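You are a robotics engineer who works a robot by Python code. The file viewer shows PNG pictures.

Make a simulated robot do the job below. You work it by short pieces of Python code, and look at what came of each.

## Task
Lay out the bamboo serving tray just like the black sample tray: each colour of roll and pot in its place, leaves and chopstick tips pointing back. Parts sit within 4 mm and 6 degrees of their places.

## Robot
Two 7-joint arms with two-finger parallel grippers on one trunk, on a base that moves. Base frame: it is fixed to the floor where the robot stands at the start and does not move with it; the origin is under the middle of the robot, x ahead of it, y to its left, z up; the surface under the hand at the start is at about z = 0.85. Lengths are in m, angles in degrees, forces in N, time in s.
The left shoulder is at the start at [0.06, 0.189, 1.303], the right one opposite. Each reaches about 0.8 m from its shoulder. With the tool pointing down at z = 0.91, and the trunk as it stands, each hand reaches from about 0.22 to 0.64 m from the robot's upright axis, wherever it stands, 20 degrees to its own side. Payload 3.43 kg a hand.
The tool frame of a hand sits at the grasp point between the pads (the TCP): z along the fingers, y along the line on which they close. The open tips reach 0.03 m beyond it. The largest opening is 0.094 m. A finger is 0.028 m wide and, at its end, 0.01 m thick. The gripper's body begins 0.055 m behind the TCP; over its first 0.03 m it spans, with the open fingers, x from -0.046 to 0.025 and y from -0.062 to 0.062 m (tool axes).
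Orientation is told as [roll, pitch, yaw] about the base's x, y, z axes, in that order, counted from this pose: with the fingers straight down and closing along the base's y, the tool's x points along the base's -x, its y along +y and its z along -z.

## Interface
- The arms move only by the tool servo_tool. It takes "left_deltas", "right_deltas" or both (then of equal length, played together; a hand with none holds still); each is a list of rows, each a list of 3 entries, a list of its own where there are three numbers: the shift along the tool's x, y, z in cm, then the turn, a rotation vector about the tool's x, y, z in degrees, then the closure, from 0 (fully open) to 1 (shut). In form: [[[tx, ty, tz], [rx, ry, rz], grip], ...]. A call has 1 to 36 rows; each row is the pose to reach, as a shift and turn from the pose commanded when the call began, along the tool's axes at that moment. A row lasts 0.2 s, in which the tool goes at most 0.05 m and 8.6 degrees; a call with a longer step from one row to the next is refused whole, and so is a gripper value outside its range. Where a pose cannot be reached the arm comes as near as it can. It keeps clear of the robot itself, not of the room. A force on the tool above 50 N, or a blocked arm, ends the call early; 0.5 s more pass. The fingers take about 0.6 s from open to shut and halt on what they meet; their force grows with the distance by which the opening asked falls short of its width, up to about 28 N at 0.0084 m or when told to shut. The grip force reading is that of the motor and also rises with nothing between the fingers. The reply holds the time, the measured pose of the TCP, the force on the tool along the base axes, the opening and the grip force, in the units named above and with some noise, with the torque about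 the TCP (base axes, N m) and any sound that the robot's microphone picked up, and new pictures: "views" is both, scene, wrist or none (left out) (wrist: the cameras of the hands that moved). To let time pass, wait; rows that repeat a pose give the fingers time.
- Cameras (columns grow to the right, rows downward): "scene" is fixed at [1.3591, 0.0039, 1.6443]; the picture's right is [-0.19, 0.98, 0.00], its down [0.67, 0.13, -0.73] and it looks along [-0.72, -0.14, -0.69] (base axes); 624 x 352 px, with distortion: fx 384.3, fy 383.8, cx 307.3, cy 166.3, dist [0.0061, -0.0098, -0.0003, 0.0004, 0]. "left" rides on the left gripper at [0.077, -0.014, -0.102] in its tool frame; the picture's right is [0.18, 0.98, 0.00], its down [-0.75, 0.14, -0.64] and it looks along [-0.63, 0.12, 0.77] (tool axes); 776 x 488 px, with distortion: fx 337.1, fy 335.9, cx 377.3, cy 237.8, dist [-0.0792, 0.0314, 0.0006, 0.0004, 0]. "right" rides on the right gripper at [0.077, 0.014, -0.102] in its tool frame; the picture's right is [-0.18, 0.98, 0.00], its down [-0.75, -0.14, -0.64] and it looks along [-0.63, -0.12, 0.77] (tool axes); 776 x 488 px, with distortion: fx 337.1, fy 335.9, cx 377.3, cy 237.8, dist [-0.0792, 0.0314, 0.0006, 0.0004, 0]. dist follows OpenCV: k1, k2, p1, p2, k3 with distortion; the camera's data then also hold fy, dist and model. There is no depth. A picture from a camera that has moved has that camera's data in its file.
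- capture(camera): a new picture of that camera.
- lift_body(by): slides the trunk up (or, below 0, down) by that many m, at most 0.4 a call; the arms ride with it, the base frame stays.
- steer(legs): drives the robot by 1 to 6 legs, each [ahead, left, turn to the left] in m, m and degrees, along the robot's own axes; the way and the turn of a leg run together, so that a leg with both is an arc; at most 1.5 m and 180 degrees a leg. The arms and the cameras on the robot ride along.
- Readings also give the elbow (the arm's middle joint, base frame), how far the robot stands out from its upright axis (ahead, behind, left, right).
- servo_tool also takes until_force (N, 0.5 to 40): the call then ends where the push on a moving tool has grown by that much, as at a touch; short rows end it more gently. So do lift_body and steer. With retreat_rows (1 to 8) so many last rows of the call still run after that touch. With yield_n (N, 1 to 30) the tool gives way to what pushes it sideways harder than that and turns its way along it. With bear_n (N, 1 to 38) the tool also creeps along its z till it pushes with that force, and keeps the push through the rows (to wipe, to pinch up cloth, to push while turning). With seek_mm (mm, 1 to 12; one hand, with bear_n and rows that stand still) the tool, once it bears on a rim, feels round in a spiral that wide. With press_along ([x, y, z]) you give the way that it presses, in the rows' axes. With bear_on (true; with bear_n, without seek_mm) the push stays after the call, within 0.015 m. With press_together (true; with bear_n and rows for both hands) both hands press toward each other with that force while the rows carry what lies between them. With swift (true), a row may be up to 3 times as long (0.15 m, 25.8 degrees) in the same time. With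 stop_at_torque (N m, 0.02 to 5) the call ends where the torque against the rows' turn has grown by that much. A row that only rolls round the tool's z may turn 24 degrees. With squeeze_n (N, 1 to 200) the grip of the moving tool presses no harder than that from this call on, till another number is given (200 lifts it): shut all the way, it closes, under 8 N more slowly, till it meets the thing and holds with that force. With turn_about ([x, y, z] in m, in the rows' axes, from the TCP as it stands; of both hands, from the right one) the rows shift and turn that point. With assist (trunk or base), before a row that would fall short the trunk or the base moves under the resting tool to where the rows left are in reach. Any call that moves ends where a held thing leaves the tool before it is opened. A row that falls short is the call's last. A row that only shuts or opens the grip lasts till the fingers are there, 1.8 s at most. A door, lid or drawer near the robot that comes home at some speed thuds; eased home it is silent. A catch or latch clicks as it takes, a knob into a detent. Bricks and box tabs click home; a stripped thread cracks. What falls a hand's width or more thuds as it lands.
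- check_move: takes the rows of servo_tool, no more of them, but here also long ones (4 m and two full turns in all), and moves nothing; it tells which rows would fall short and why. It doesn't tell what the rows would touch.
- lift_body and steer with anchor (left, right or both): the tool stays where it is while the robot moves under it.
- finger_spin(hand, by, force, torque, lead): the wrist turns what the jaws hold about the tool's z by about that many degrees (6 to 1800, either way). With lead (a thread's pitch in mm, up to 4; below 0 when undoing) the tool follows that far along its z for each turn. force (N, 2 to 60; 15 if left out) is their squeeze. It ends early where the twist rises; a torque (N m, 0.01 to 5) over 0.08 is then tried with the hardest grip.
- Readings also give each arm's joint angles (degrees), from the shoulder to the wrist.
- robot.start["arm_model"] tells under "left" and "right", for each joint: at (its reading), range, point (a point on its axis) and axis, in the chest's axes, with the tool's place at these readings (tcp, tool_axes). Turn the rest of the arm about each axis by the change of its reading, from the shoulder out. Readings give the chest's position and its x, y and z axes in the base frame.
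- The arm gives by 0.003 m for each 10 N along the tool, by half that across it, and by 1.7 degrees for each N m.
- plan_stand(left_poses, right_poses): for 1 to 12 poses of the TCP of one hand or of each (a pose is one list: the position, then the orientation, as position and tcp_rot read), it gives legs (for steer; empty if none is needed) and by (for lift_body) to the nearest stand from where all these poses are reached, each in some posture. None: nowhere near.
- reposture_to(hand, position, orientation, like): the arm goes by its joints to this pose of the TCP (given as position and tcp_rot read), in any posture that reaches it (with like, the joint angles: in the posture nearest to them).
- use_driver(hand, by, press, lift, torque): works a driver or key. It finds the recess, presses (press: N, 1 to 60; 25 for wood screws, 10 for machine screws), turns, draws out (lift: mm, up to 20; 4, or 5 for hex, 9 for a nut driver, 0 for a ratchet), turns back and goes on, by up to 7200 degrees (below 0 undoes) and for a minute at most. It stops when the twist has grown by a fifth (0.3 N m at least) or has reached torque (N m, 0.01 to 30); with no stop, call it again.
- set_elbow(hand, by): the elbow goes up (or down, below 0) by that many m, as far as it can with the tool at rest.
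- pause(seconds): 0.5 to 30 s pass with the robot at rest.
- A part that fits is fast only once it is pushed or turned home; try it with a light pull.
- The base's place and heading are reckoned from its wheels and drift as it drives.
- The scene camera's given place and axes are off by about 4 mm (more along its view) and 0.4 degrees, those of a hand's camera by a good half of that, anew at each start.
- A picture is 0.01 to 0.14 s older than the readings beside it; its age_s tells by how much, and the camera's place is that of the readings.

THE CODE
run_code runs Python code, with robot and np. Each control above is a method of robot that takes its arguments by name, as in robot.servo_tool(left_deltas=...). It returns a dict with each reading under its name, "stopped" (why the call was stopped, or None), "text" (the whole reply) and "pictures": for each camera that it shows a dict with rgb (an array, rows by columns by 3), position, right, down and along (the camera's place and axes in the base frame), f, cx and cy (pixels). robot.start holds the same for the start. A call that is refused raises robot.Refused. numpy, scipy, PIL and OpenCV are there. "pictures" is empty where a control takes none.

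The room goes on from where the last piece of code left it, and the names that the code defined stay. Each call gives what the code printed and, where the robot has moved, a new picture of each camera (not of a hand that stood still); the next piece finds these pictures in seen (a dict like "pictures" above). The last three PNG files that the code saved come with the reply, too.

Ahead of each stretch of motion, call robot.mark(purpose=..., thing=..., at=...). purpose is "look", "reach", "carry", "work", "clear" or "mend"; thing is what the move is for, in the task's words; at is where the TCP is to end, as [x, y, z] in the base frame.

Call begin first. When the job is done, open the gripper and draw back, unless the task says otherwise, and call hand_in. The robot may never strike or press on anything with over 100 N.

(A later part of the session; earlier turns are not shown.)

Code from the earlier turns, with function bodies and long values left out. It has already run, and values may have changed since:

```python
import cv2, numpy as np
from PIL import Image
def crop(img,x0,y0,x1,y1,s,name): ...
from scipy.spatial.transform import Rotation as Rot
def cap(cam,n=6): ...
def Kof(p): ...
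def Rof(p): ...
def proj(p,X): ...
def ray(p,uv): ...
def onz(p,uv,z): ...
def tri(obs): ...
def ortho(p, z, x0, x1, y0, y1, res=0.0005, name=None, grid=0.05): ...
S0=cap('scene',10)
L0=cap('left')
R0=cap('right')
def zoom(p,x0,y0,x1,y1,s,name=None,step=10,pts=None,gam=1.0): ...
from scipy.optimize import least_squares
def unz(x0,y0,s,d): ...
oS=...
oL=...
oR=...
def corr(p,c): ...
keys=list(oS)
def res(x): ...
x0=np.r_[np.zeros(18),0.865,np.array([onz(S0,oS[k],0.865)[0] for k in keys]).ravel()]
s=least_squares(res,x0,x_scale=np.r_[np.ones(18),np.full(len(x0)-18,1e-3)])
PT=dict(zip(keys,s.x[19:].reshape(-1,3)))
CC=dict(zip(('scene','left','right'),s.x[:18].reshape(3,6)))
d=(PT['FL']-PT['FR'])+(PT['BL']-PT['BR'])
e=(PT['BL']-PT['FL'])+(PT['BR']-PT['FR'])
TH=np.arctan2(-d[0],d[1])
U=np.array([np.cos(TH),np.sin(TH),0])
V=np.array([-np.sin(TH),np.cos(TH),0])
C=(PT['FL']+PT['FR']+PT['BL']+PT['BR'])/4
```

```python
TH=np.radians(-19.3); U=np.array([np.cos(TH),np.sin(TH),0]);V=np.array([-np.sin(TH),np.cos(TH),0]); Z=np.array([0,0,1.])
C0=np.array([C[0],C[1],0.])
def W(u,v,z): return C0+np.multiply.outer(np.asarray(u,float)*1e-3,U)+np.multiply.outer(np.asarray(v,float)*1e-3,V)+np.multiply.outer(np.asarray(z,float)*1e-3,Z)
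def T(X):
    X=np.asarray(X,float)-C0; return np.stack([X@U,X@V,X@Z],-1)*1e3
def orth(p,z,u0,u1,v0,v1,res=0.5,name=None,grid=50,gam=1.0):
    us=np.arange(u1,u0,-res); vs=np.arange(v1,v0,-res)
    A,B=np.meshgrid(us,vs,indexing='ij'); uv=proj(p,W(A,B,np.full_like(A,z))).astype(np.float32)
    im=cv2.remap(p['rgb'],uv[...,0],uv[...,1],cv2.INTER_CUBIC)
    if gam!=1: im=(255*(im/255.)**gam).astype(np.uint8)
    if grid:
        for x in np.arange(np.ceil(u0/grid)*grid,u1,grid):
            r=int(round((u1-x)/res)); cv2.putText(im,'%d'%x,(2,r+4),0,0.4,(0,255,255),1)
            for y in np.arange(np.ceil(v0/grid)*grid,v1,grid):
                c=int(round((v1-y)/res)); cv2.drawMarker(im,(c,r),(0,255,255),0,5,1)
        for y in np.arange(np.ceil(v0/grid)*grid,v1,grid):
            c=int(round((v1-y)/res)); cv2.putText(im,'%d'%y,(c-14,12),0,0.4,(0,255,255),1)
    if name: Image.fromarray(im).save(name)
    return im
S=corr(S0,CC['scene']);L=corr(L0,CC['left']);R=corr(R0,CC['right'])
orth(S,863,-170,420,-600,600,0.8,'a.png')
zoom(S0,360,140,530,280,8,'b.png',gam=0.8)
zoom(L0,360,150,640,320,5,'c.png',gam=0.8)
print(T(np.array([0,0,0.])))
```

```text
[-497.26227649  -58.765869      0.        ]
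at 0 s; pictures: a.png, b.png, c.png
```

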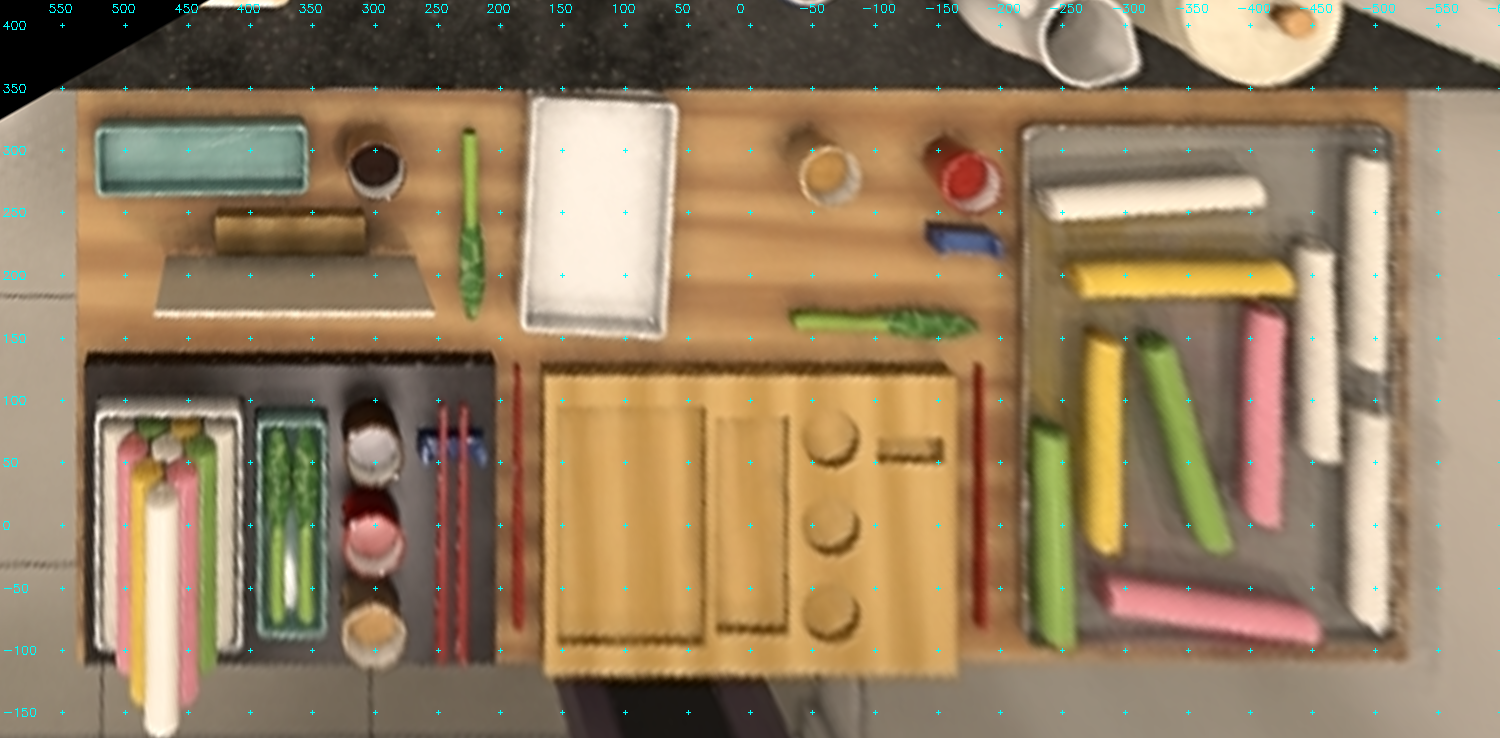

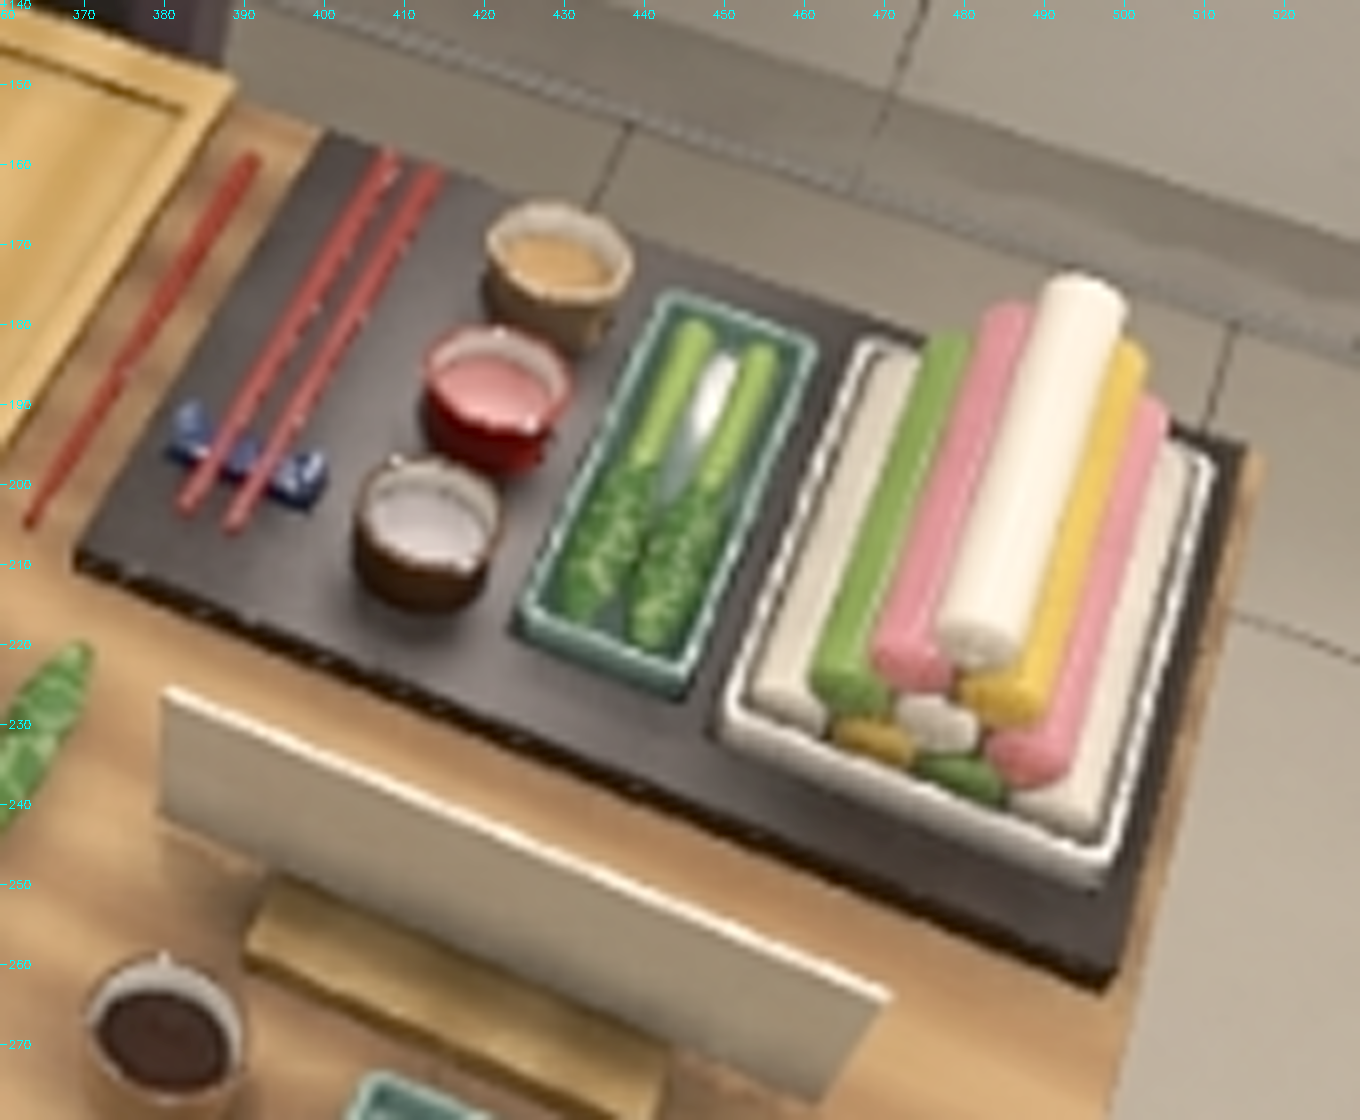

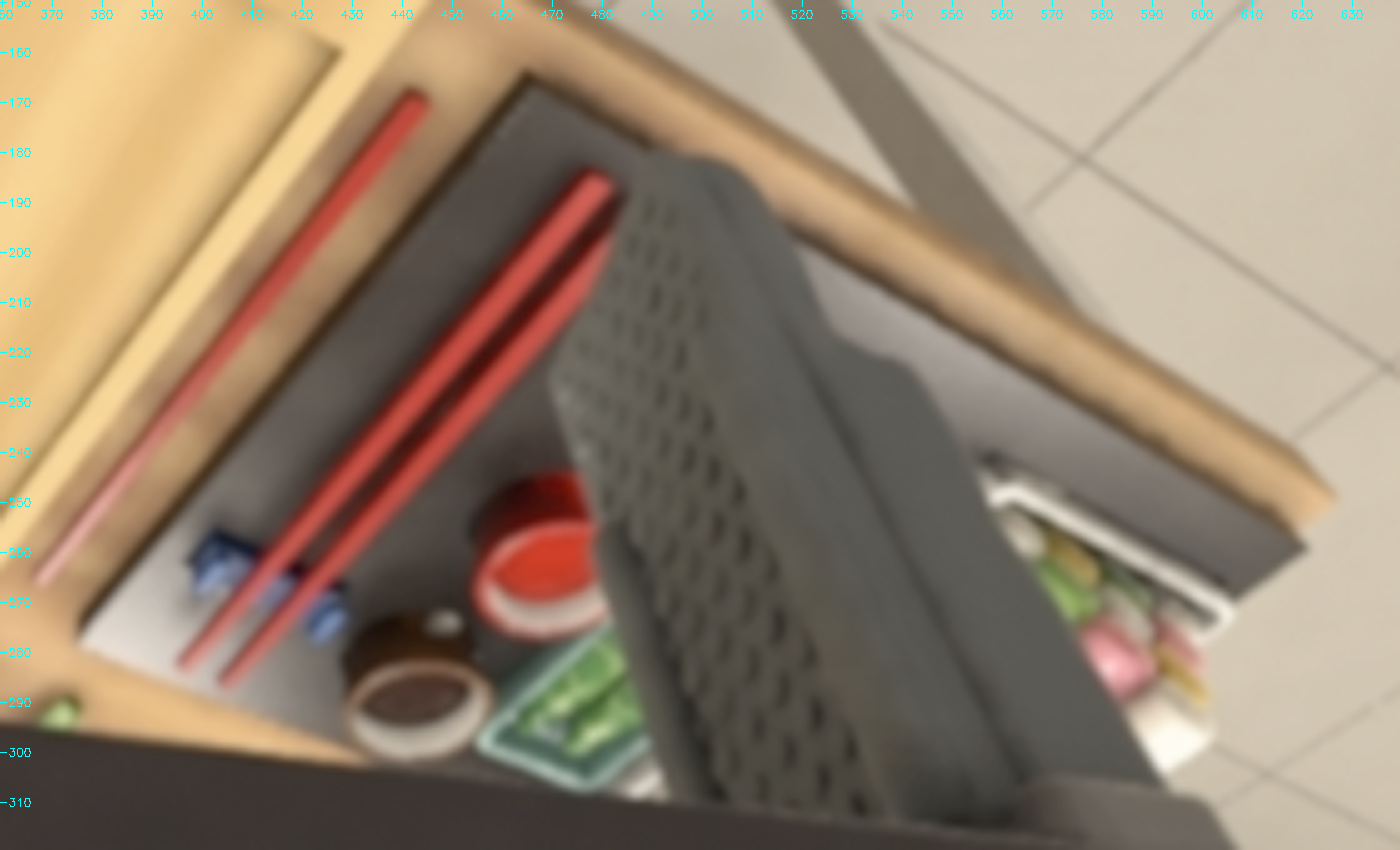

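```python
zoom(S0,200,0,470,160,5,'a.png',gam=0.6)
zoom(R0,120,0,520,320,4,'b.png',20,gam=0.9)
zoom(L0,0,180,300,488,4,'c.png',20,gam=0.7)
```

```text
at 0 s; pictures: a.png, b.png, c.png
```

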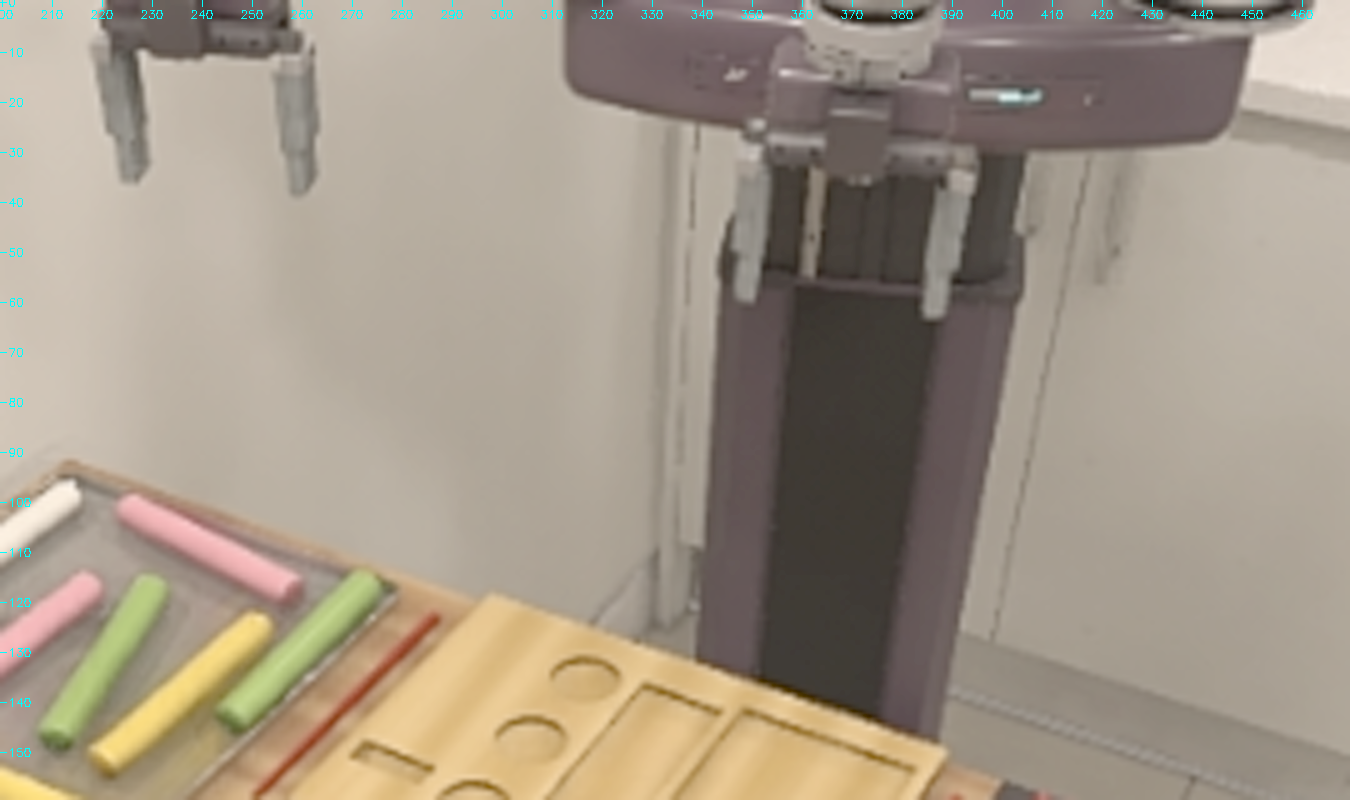

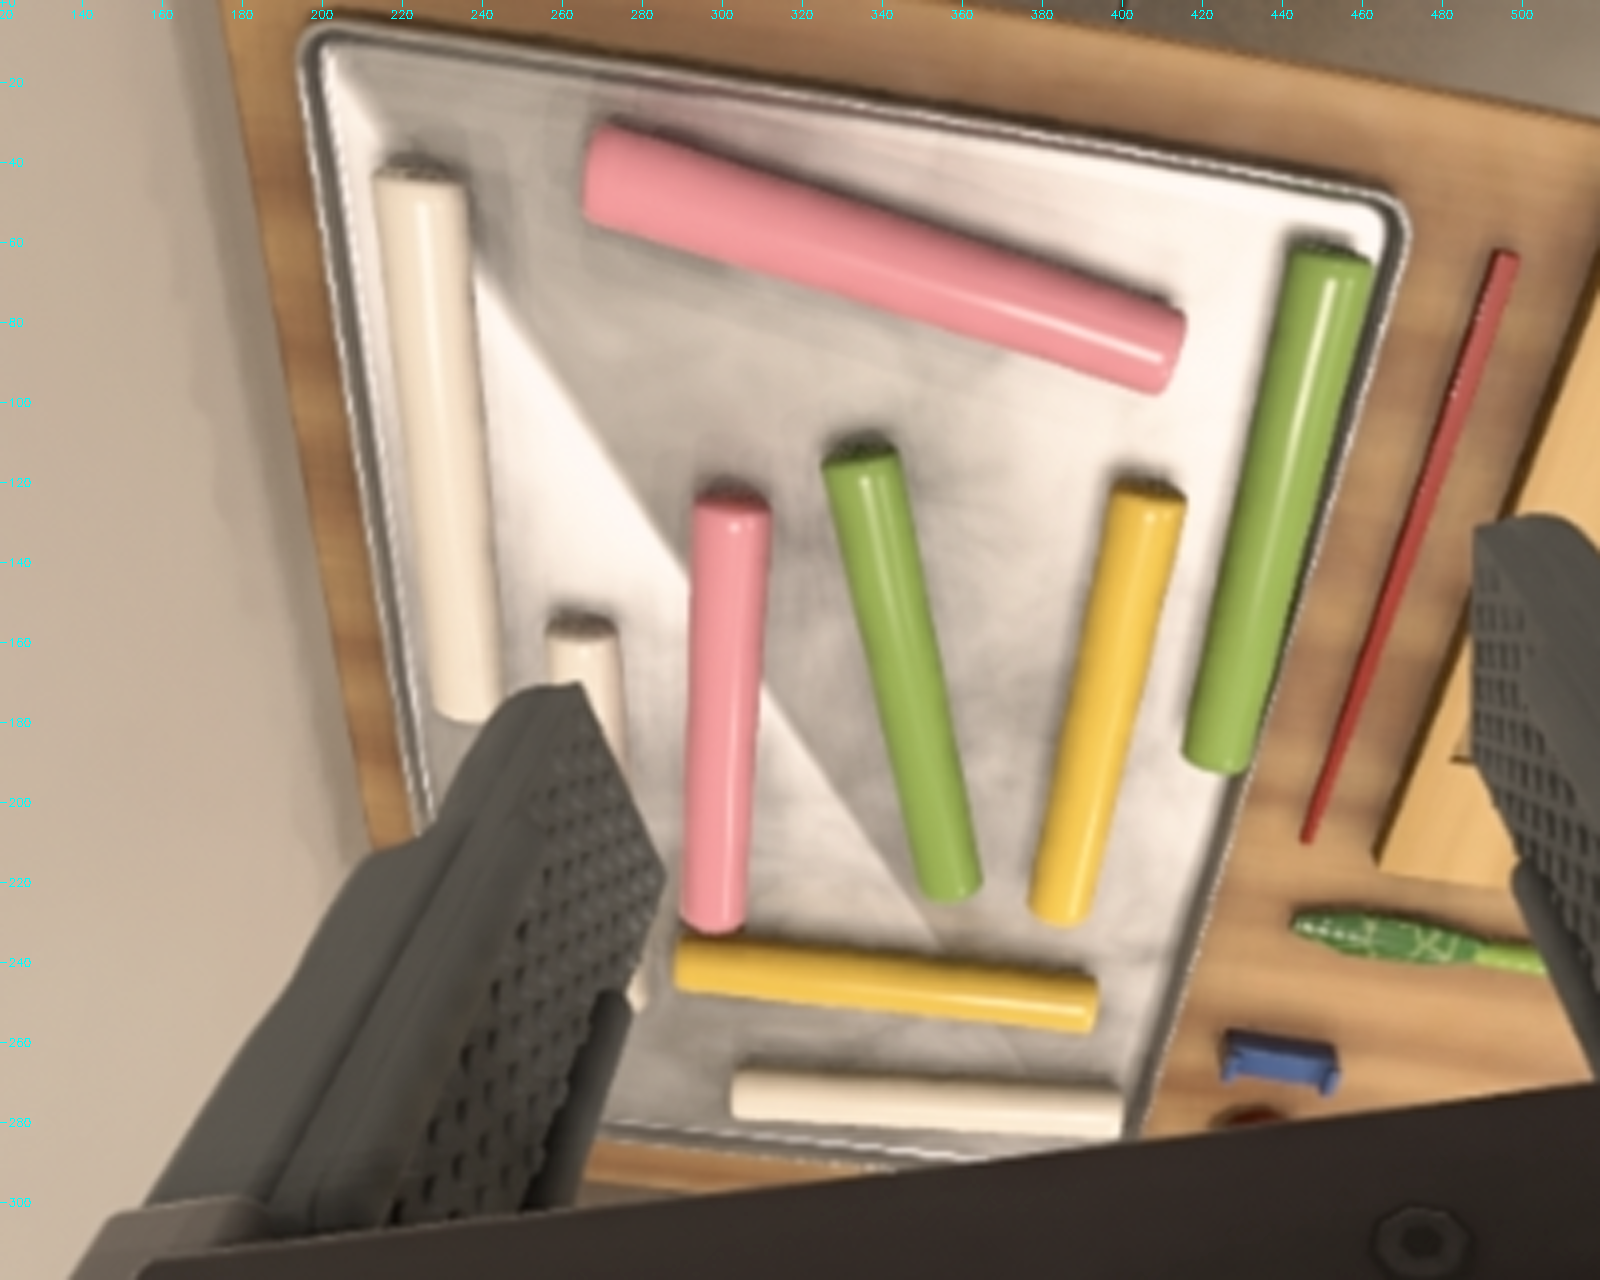

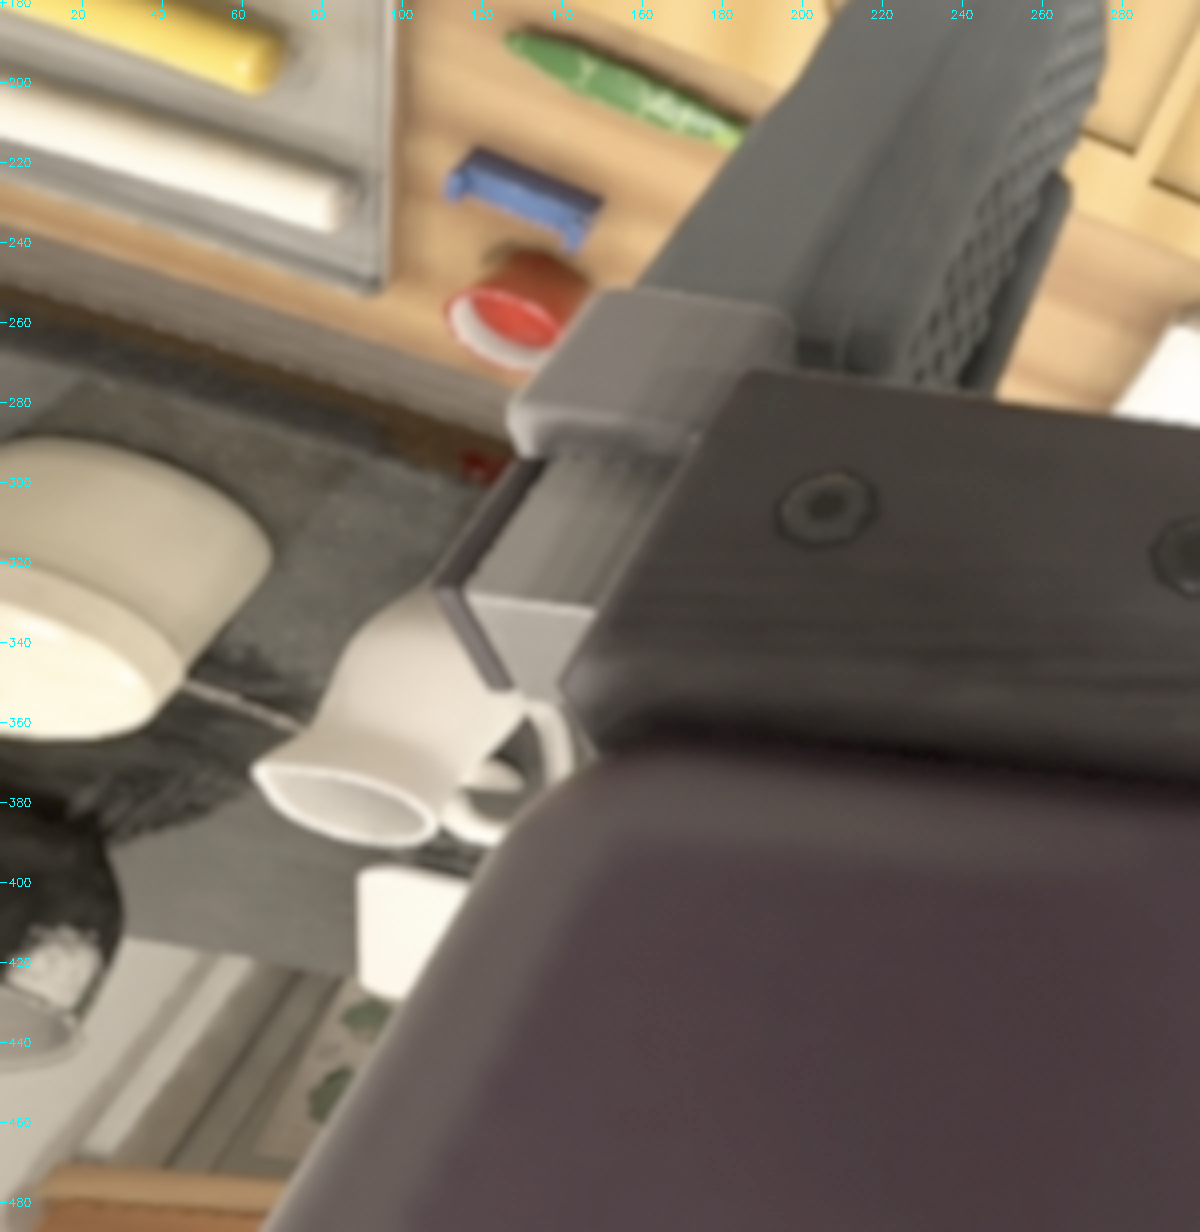

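```python
R_DOWN=np.diag([-1.,1,-1])
def rmat(rpy): return Rot.from_euler('xyz',rpy,degrees=True).as_matrix()@R_DOWN
def pose_of(r,h): return np.array(r[h+'_position'],float),rmat(r[h+'_tcp_rot'])
def toolpt(p,pos,Rm,uv,ax,val):
    o=Rm.T@(p['position']-pos); d=ray(p,uv)[0]@Rm; return (o+d*(val*1e-3-o[ax])/d[ax])*1e3
pos,Rm=pose_of(robot.start,'right')
print(Rm.T@(R0['position']-pos))
for cam in (R0,R):
  a=unz(120,0,4,dict(n=(581,683),f=(667,875),o=(510,697),s1=(425,835),s2=(375,852)))
  b=unz(430,20,4,dict(n=(234,448),f=(232,675),o=(320,440),s1=(416,552),s2=(490,558)))
  for k in 'nf': print(k,toolpt(cam,pos,Rm,a[k],1,-47).round(1),toolpt(cam,pos,Rm,b[k],1,47).round(1))
  for k in ('o','s1','s2'):
    for xx in (8,12,14): print(k,xx,toolpt(cam,pos,Rm,a[k],0,xx).round(1),toolpt(cam,pos,Rm,b[k],0,xx).round(1))
# counter
for z in (860,880,900,920,940):
    print(z,T(onz(S,[(95,157),(300,257),(480,346),(0,216),(85,161)],z*1e-3))[:,:2].round().tolist(),T(onz(L,[(0,266),(60,281),(120,297)],z*1e-3))[:,:2].round().tolist())
print('floor',T(onz(S,[(319,125),(331,110),(324,125),(331,118)],0.0)).round(),T(onz(S,[(319,124),(331,110)],0.08)).round())
print('leg',T(onz(L,[(483,97)],0.0)).round(),T(onz(R,[(621,42)],0.0)).round())
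zoom(S0,0,70,260,260,5,'a.png',gam=0.8)
orth(R,864,-150,350,-580,-130,0.5,'b.png')
orth(S,864,-150,350,-580,-130,0.5,'c.png')
```

```text
[ 0.07637423  0.01501202 -0.10237396]
n [ 15.4 -47.   29.8] [20.1 47.  19.6]
f [-11.8 -47.   30. ] [-5.1 47.  19. ]
o 8 [  8.  -64.   45.6] [ 8.  63.2 44.1]
o 12 [ 12.  -59.4  37. ] [12.  60.3 35.6]
o 14 [ 14.  -57.1  32.6] [14.  58.9 31.3]
s1 8 [  8.  -64.3  15.5] [ 8.  63.8 15.9]
s1 12 [ 12.  -59.6   8.6] [12. 61.  9.]
s1 14 [ 14.  -57.3   5.2] [14.  59.5  5.5]
s2 8 [  8.  -69.6  13.8] [ 8.  69.6 12.7]
s2 12 [ 12.  -64.6   7. ] [12.  66.4  6. ]
s2 14 [ 14.  -62.1   3.6] [14.  64.8  2.6]
n [ 12.8 -47.   31. ] [17.8 47.  20.1]
f [-14.4 -47.   31.2] [-7.3 47.  19.5]
o 8 [  8.  -61.   41.2] [ 8.  61.5 39.7]
o 12 [ 12.  -56.4  32.6] [12.  58.7 31.2]
o 14 [ 14.  -54.1  28.3] [14.  57.3 27. ]
s1 8 [  8.  -61.3  12.3] [ 8.  62.2 12.7]
s1 12 [ 12.  -56.7   5.4] [12.  59.3  5.8]
s1 14 [ 14.  -54.4   2. ] [14.  57.9  2.3]
s2 8 [  8.  -66.4  10.6] [ 8.  67.8  9.6]
s2 12 [ 12.  -61.5   3.9] [12.  64.6  2.9]
s2 14 [ 14.  -59.    0.5] [14.  63.  -0.5]
860 [[354.0, -601.0], [348.0, 122.0], [348.0, 536.0], [632.0, -622.0], [381.0, -612.0]] [[431.0, -369.0], [424.0, -280.0], [416.0, -180.0]]
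880 [[365.0, -576.0], [360.0, 129.0], [359.0, 533.0], [636.0, -596.0], [391.0, -586.0]] [[397.0, -350.0], [391.0, -265.0], [383.0, -170.0]]
900 [[376.0, -550.0], [371.0, 136.0], [370.0, 529.0], [640.0, -570.0], [402.0, -561.0]] [[364.0, -331.0], [357.0, -251.0], [350.0, -161.0]]
920 [[387.0, -525.0], [382.0, 143.0], [381.0, 526.0], [644.0, -544.0], [412.0, -535.0]] [[330.0, -312.0], [324.0, -237.0], [317.0, -152.0]]
940 [[398.0, -499.0], [393.0, 150.0], [392.0, 522.0], [648.0, -518.0], [422.0, -509.0]] [[296.0, -293.0], [290.0, -222.0], [284.0, -143.0]]
floor [[-1125.  -614.     0.]
 [-1328.  -624.     0.]
 [-1142.  -584.     0.]
 [-1240.  -579.     0.]] [[-1042.  -570.    80.]
 [-1225.  -575.    80.]]
leg [[-98. 520.   0.]] [[-94. 512.   0.]]
at 0 s; pictures: a.png, b.png, c.png
```

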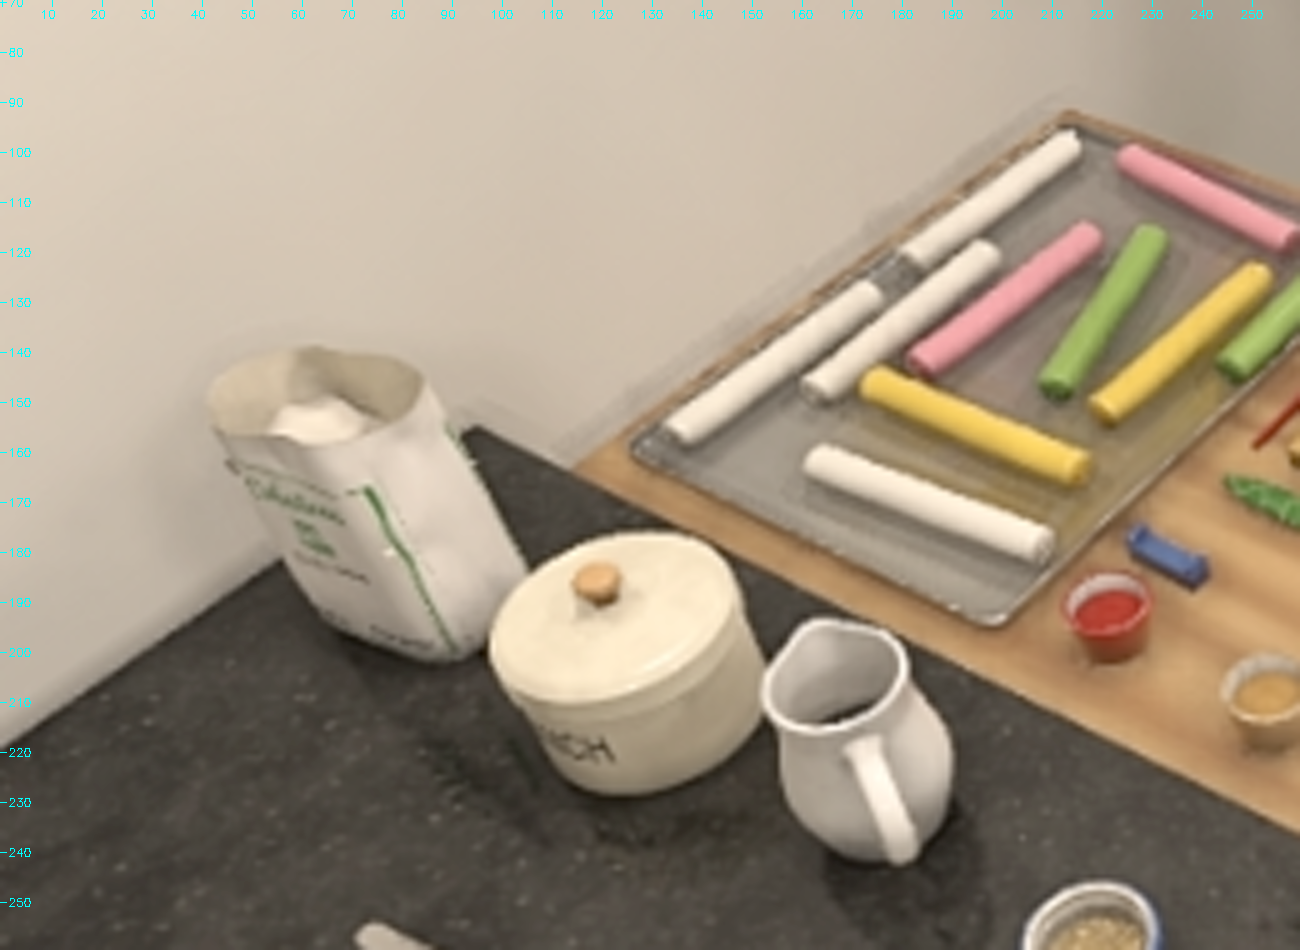

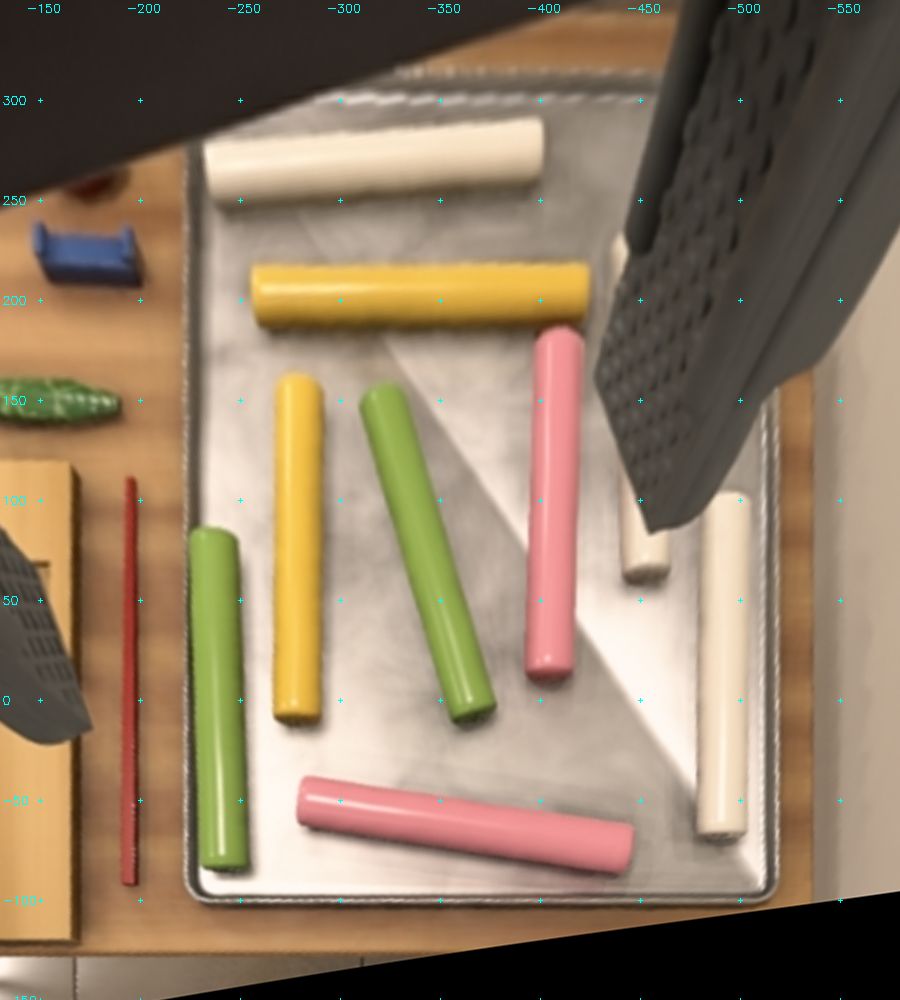

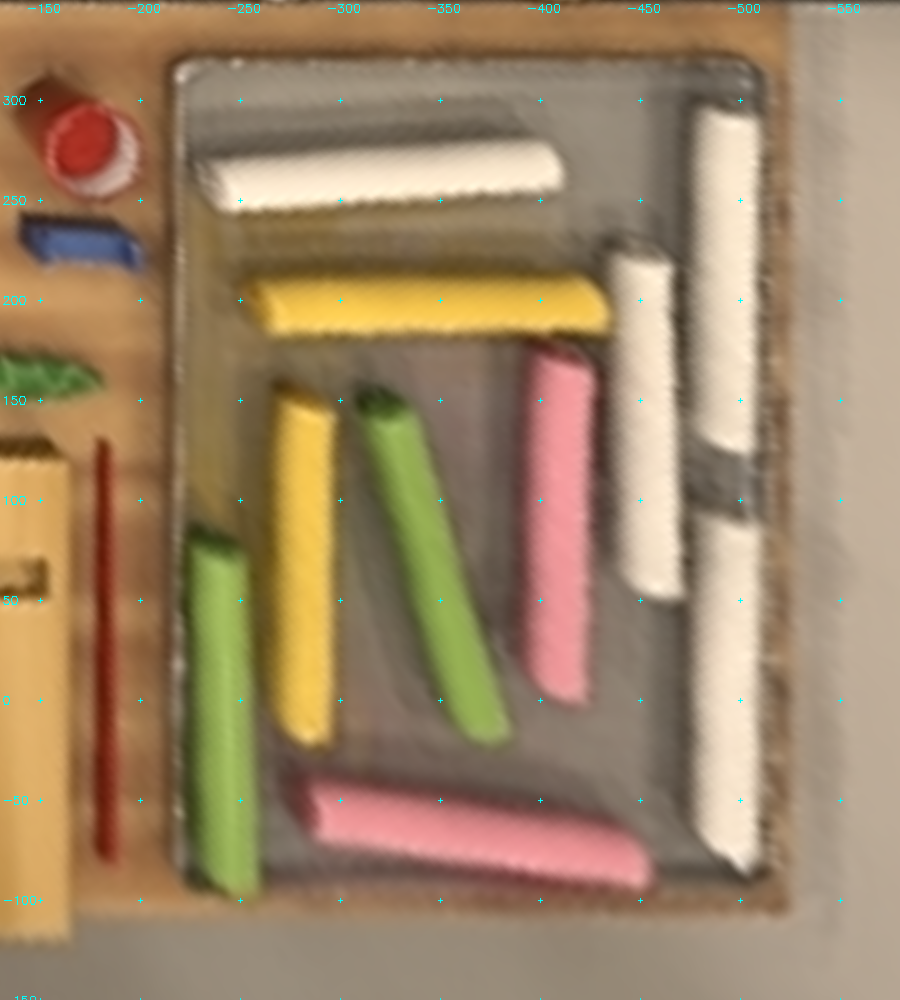

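```python
AM=robot.start['arm_model']
def fk(h,q):
    m=AM[h]; Rr=np.eye(3); t=np.zeros(3); pts=[]
    for i in range(7):
        a=np.array(m['axis'][i]);a/=np.linalg.norm(a); p=np.array(m['point'][i])
        pts.append(Rr@p+t)
        Ri=Rot.from_rotvec(a*np.radians(q[i]-m['at'][i])).as_matrix()
        t=Rr@(p-Ri@p)+t; Rr=Rr@Ri
    return Rr@np.array(m['tcp'])+t, Rr@np.array(m['tool_axes']).T, np.array(pts)
def Rt(yaw=0,tu=0,tv=0):
    # tool down, yaw relative to table; tu: turn about table u axis, tv: about v axis
    return Rot.from_rotvec(U*np.radians(tu)).as_matrix()@Rot.from_rotvec(V*np.radians(tv)).as_matrix()@Rot.from_euler('z',TH+np.radians(yaw)).as_matrix()@R_DOWN
def rpy(Rm): return Rot.from_matrix(Rm@R_DOWN).as_euler('xyz',degrees=True)
def ik(h,P,Rm,cpos,head,q0=None):
    Rc=Rot.from_euler('z',head).as_matrix(); p=Rc.T@(P-cpos); Rl=Rc.T@Rm
    lo,hi=np.array(AM[h]['range']).T
    if q0 is None:
        q0=np.array(AM[h]['at'],float); s=np.array(AM[h]['point'][1]); az=np.degrees(np.arctan2(p[1]-s[1],p[0]-s[0])); sg=1 if h=='left' else -1
        yw=rpy(Rl)[2]; q0[0]=np.clip(sg*az,-125,125); q0[6]=np.clip(sg*((yw-az+180)%360-180),-170,170)
    def f(q):
        a,b,_=fk(h,q); return np.r_[(a-p)*1e3,np.degrees(Rot.from_matrix(b@Rl.T).as_rotvec())*3,0.002*(q-q0)]
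    s=least_squares(f,np.clip(q0,lo+.1,hi-.1),bounds=(lo,hi)); return s.x,np.linalg.norm(s.fun[:6])
for h in('left','right'):
    p=np.array(AM[h]['point']); print(np.linalg.norm(np.diff(p,axis=0),axis=1).round(3))
print(fk('left',[0,90,0,2,0,0,0])[2].round(3))
TL=[('teal',298,438,885,-90),('tealP',0,-1,895,0),('wd',250,178,885,0),('wdP',0,152,893,0),('leaf',238,222,882,90),('leafP',0,10,895,-90),('brown',300,300,895,0),('brownP',70,-64,905,0),('chL',0,184,882,0),('chLP',0,-119,900,0)]
TR=[('leafR',152,-110,882,-90),('tan',300,-50,895,0),('tanP',-70,-64,905,0),('red',295,-165,895,0),('rest',220,-172,882,-90),('w1',210,-492,890,0),('w2',270,-318,890,-90),('p',-60,-365,890,-90),('g',0,-240,890,0),('dish',0,133,900,0)]
def evalstand(u,v,hd,zc):
    cp=W(u,v,zc); print('stand',u,v,hd,zc)
    for h,TT in(('left',TL),('right',TR)):
        out=[]
        for n,a,b,z,y in TT:
            q,e=ik(h,W(a,b,z),Rt(y),cp,TH+np.radians(hd)); out.append('%s %.0f(j4 %.0f)'%(n,e,q[3]))
        print(' ',h,', '.join(out))
for st in [(-350,0,0,1200),(-310,0,0,1200),(-310,50,0,1150),(-330,150,-10,1150),(-350,-60,0,1250)]: evalstand(*st)
pl=lambda TT:[list(W(a,b,z))+list(rpy(Rt(y))) for n,a,b,z,y in TT]
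try: print(robot.plan_stand(left_poses=[[p[:3],p[3:]] for p in pl(TL)],right_poses=[[p[:3],p[3:]] for p in pl(TR)])['text'])
except Exception as e:
    print(e)
    try: print(robot.plan_stand(left_poses=pl(TL),right_poses=pl(TR))['text'])
    except Exception as e: print(e)
```

```text
[0.1   0.159 0.162 0.093 0.184 0.07 ]
[0.1   0.159 0.163 0.093 0.184 0.07 ]
[[ 0.059  0.19  -0.1  ]
 [ 0.059  0.19   0.   ]
 [ 0.217  0.19   0.   ]
 [ 0.376  0.19  -0.034]
 [ 0.464  0.19  -0.002]
 [ 0.648  0.19  -0.009]
 [ 0.718  0.19  -0.011]]
stand -350 0 0 1200
  left teal 38(j4 31), tealP 0(j4 101), wd 0(j4 54), wdP 0(j4 110), leaf 0(j4 58), leafP 0(j4 102), brown 18(j4 42), brownP 0(j4 84), chL 0(j4 109), chLP 0(j4 87)
  right leafR 0(j4 82), tan 21(j4 41), tanP 0(j4 119), red 11(j4 46), rest 0(j4 66), w1 11(j4 45), w2 6(j4 48), p 0(j4 112), g 0(j4 111), dish 0(j4 87)
stand -310 0 0 1200
  left teal 19(j4 40), tealP 0(j4 107), wd 0(j4 67), wdP 0(j4 116), leaf 0(j4 70), leafP 0(j4 108), brown 0(j4 52), brownP 0(j4 91), chL 0(j4 114), chLP 0(j4 92)
  right leafR 0(j4 91), tan 3(j4 50), tanP 0(j4 123), red 0(j4 54), rest 0(j4 77), w1 0(j4 51), w2 0(j4 57), p 0(j4 116), g 0(j4 117), dish 0(j4 93)
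stand -310 50 0 1150
  left teal 12(j4 53), tealP 0(j4 106), wd 0(j4 70), wdP 0(j4 120), leaf 0(j4 74), leafP 0(j4 107), brown 0(j4 61), brownP 0(j4 87), chL 0(j4 120), chLP 0(j4 87)
  right leafR 0(j4 96), tan 2(j4 60), tanP 0(j4 134), red 0(j4 57), rest 0(j4 80), w1 11(j4 54), w2 0(j4 55), p 0(j4 116), g 0(j4 120), dish 0(j4 104)
stand -330 150 -10 1150
  left teal 0(j4 55), tealP 0(j4 94), wd 0(j4 68), wdP 0(j4 115), leaf 0(j4 74), leafP 0(j4 96), brown 0(j4 59), brownP 0(j4 73), chL 0(j4 117), chLP 0(j4 70)
  right leafR 0(j4 83), tan 22(j4 49), tanP 0(j4 127), red 25(j4 47), rest 0(j4 60), w1 61(j4 29), w2 36(j4 40), p 0(j4 97), g 0(j4 105), dish 0(j4 107)
stand -350 -60 0 1250
  left teal 60(j4 20), tealP 0(j4 100), wd 0(j4 47), wdP 0(j4 104), leaf 0(j4 49), leafP 0(j4 101), brown 28(j4 30), brownP 0(j4 86), chL 0(j4 102), chLP 0(j4 91)
  right leafR 0(j4 74), tan 33(j4 28), tanP 0(j4 108), red 15(j4 36), rest 0(j4 59), w1 0(j4 41), w2 2(j4 41), p 0(j4 109), g 0(j4 106), dish 0(j4 72)
a pose must be a list of 6 entries
legs: None
by: None
at 0 s; pictures: scene
```

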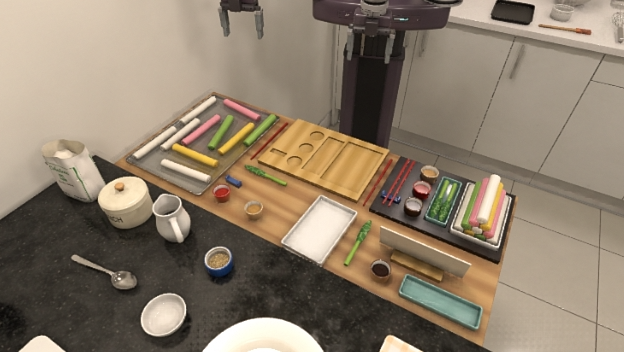

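```python
zoom(S0,360,215,495,340,9,'a.png',gam=0.9)
zoom(S0,270,185,385,280,10,'b.png',gam=1.3)
for zc in (1303,1250,1200,1150):
    out=[]
    for d in (520,530,540,550,560,570,580):
        q,e=ik('left',np.array([0.0587+d*1e-3,0.19,0.885]),R_DOWN,np.array([0,0,zc*1e-3]),0); out.append('%d:%.0f'%(d,e))
    print(zc,out,q.round())
print(robot.plan_stand(left_poses=pl(TL)[:2])['text'])
```

```text
1303 ['520:0', '530:0', '540:0', '550:0', '560:5', '570:11', '580:17'] [ -0. 109. -12.  24.  -0.  55.   0.]
1250 ['520:0', '530:0', '540:0', '550:0', '560:0', '570:4', '580:10'] [ -0.  98. -12.  37.  -0.  55.   0.]
1200 ['520:0', '530:0', '540:0', '550:0', '560:0', '570:3', '580:8'] [ -0.  89. -12.  46.  -0.  55.   0.]
1150 ['520:0', '530:0', '540:0', '550:0', '560:2', '570:6', '580:10'] [ -0.  81. -12.  54.  -0.  55.   0.]
legs: [[0.375, 0.15, 0.0], [0.0, 0.0, -30.0]]
by: 0.0
at 0 s; pictures: scene, a.png, b.png
```

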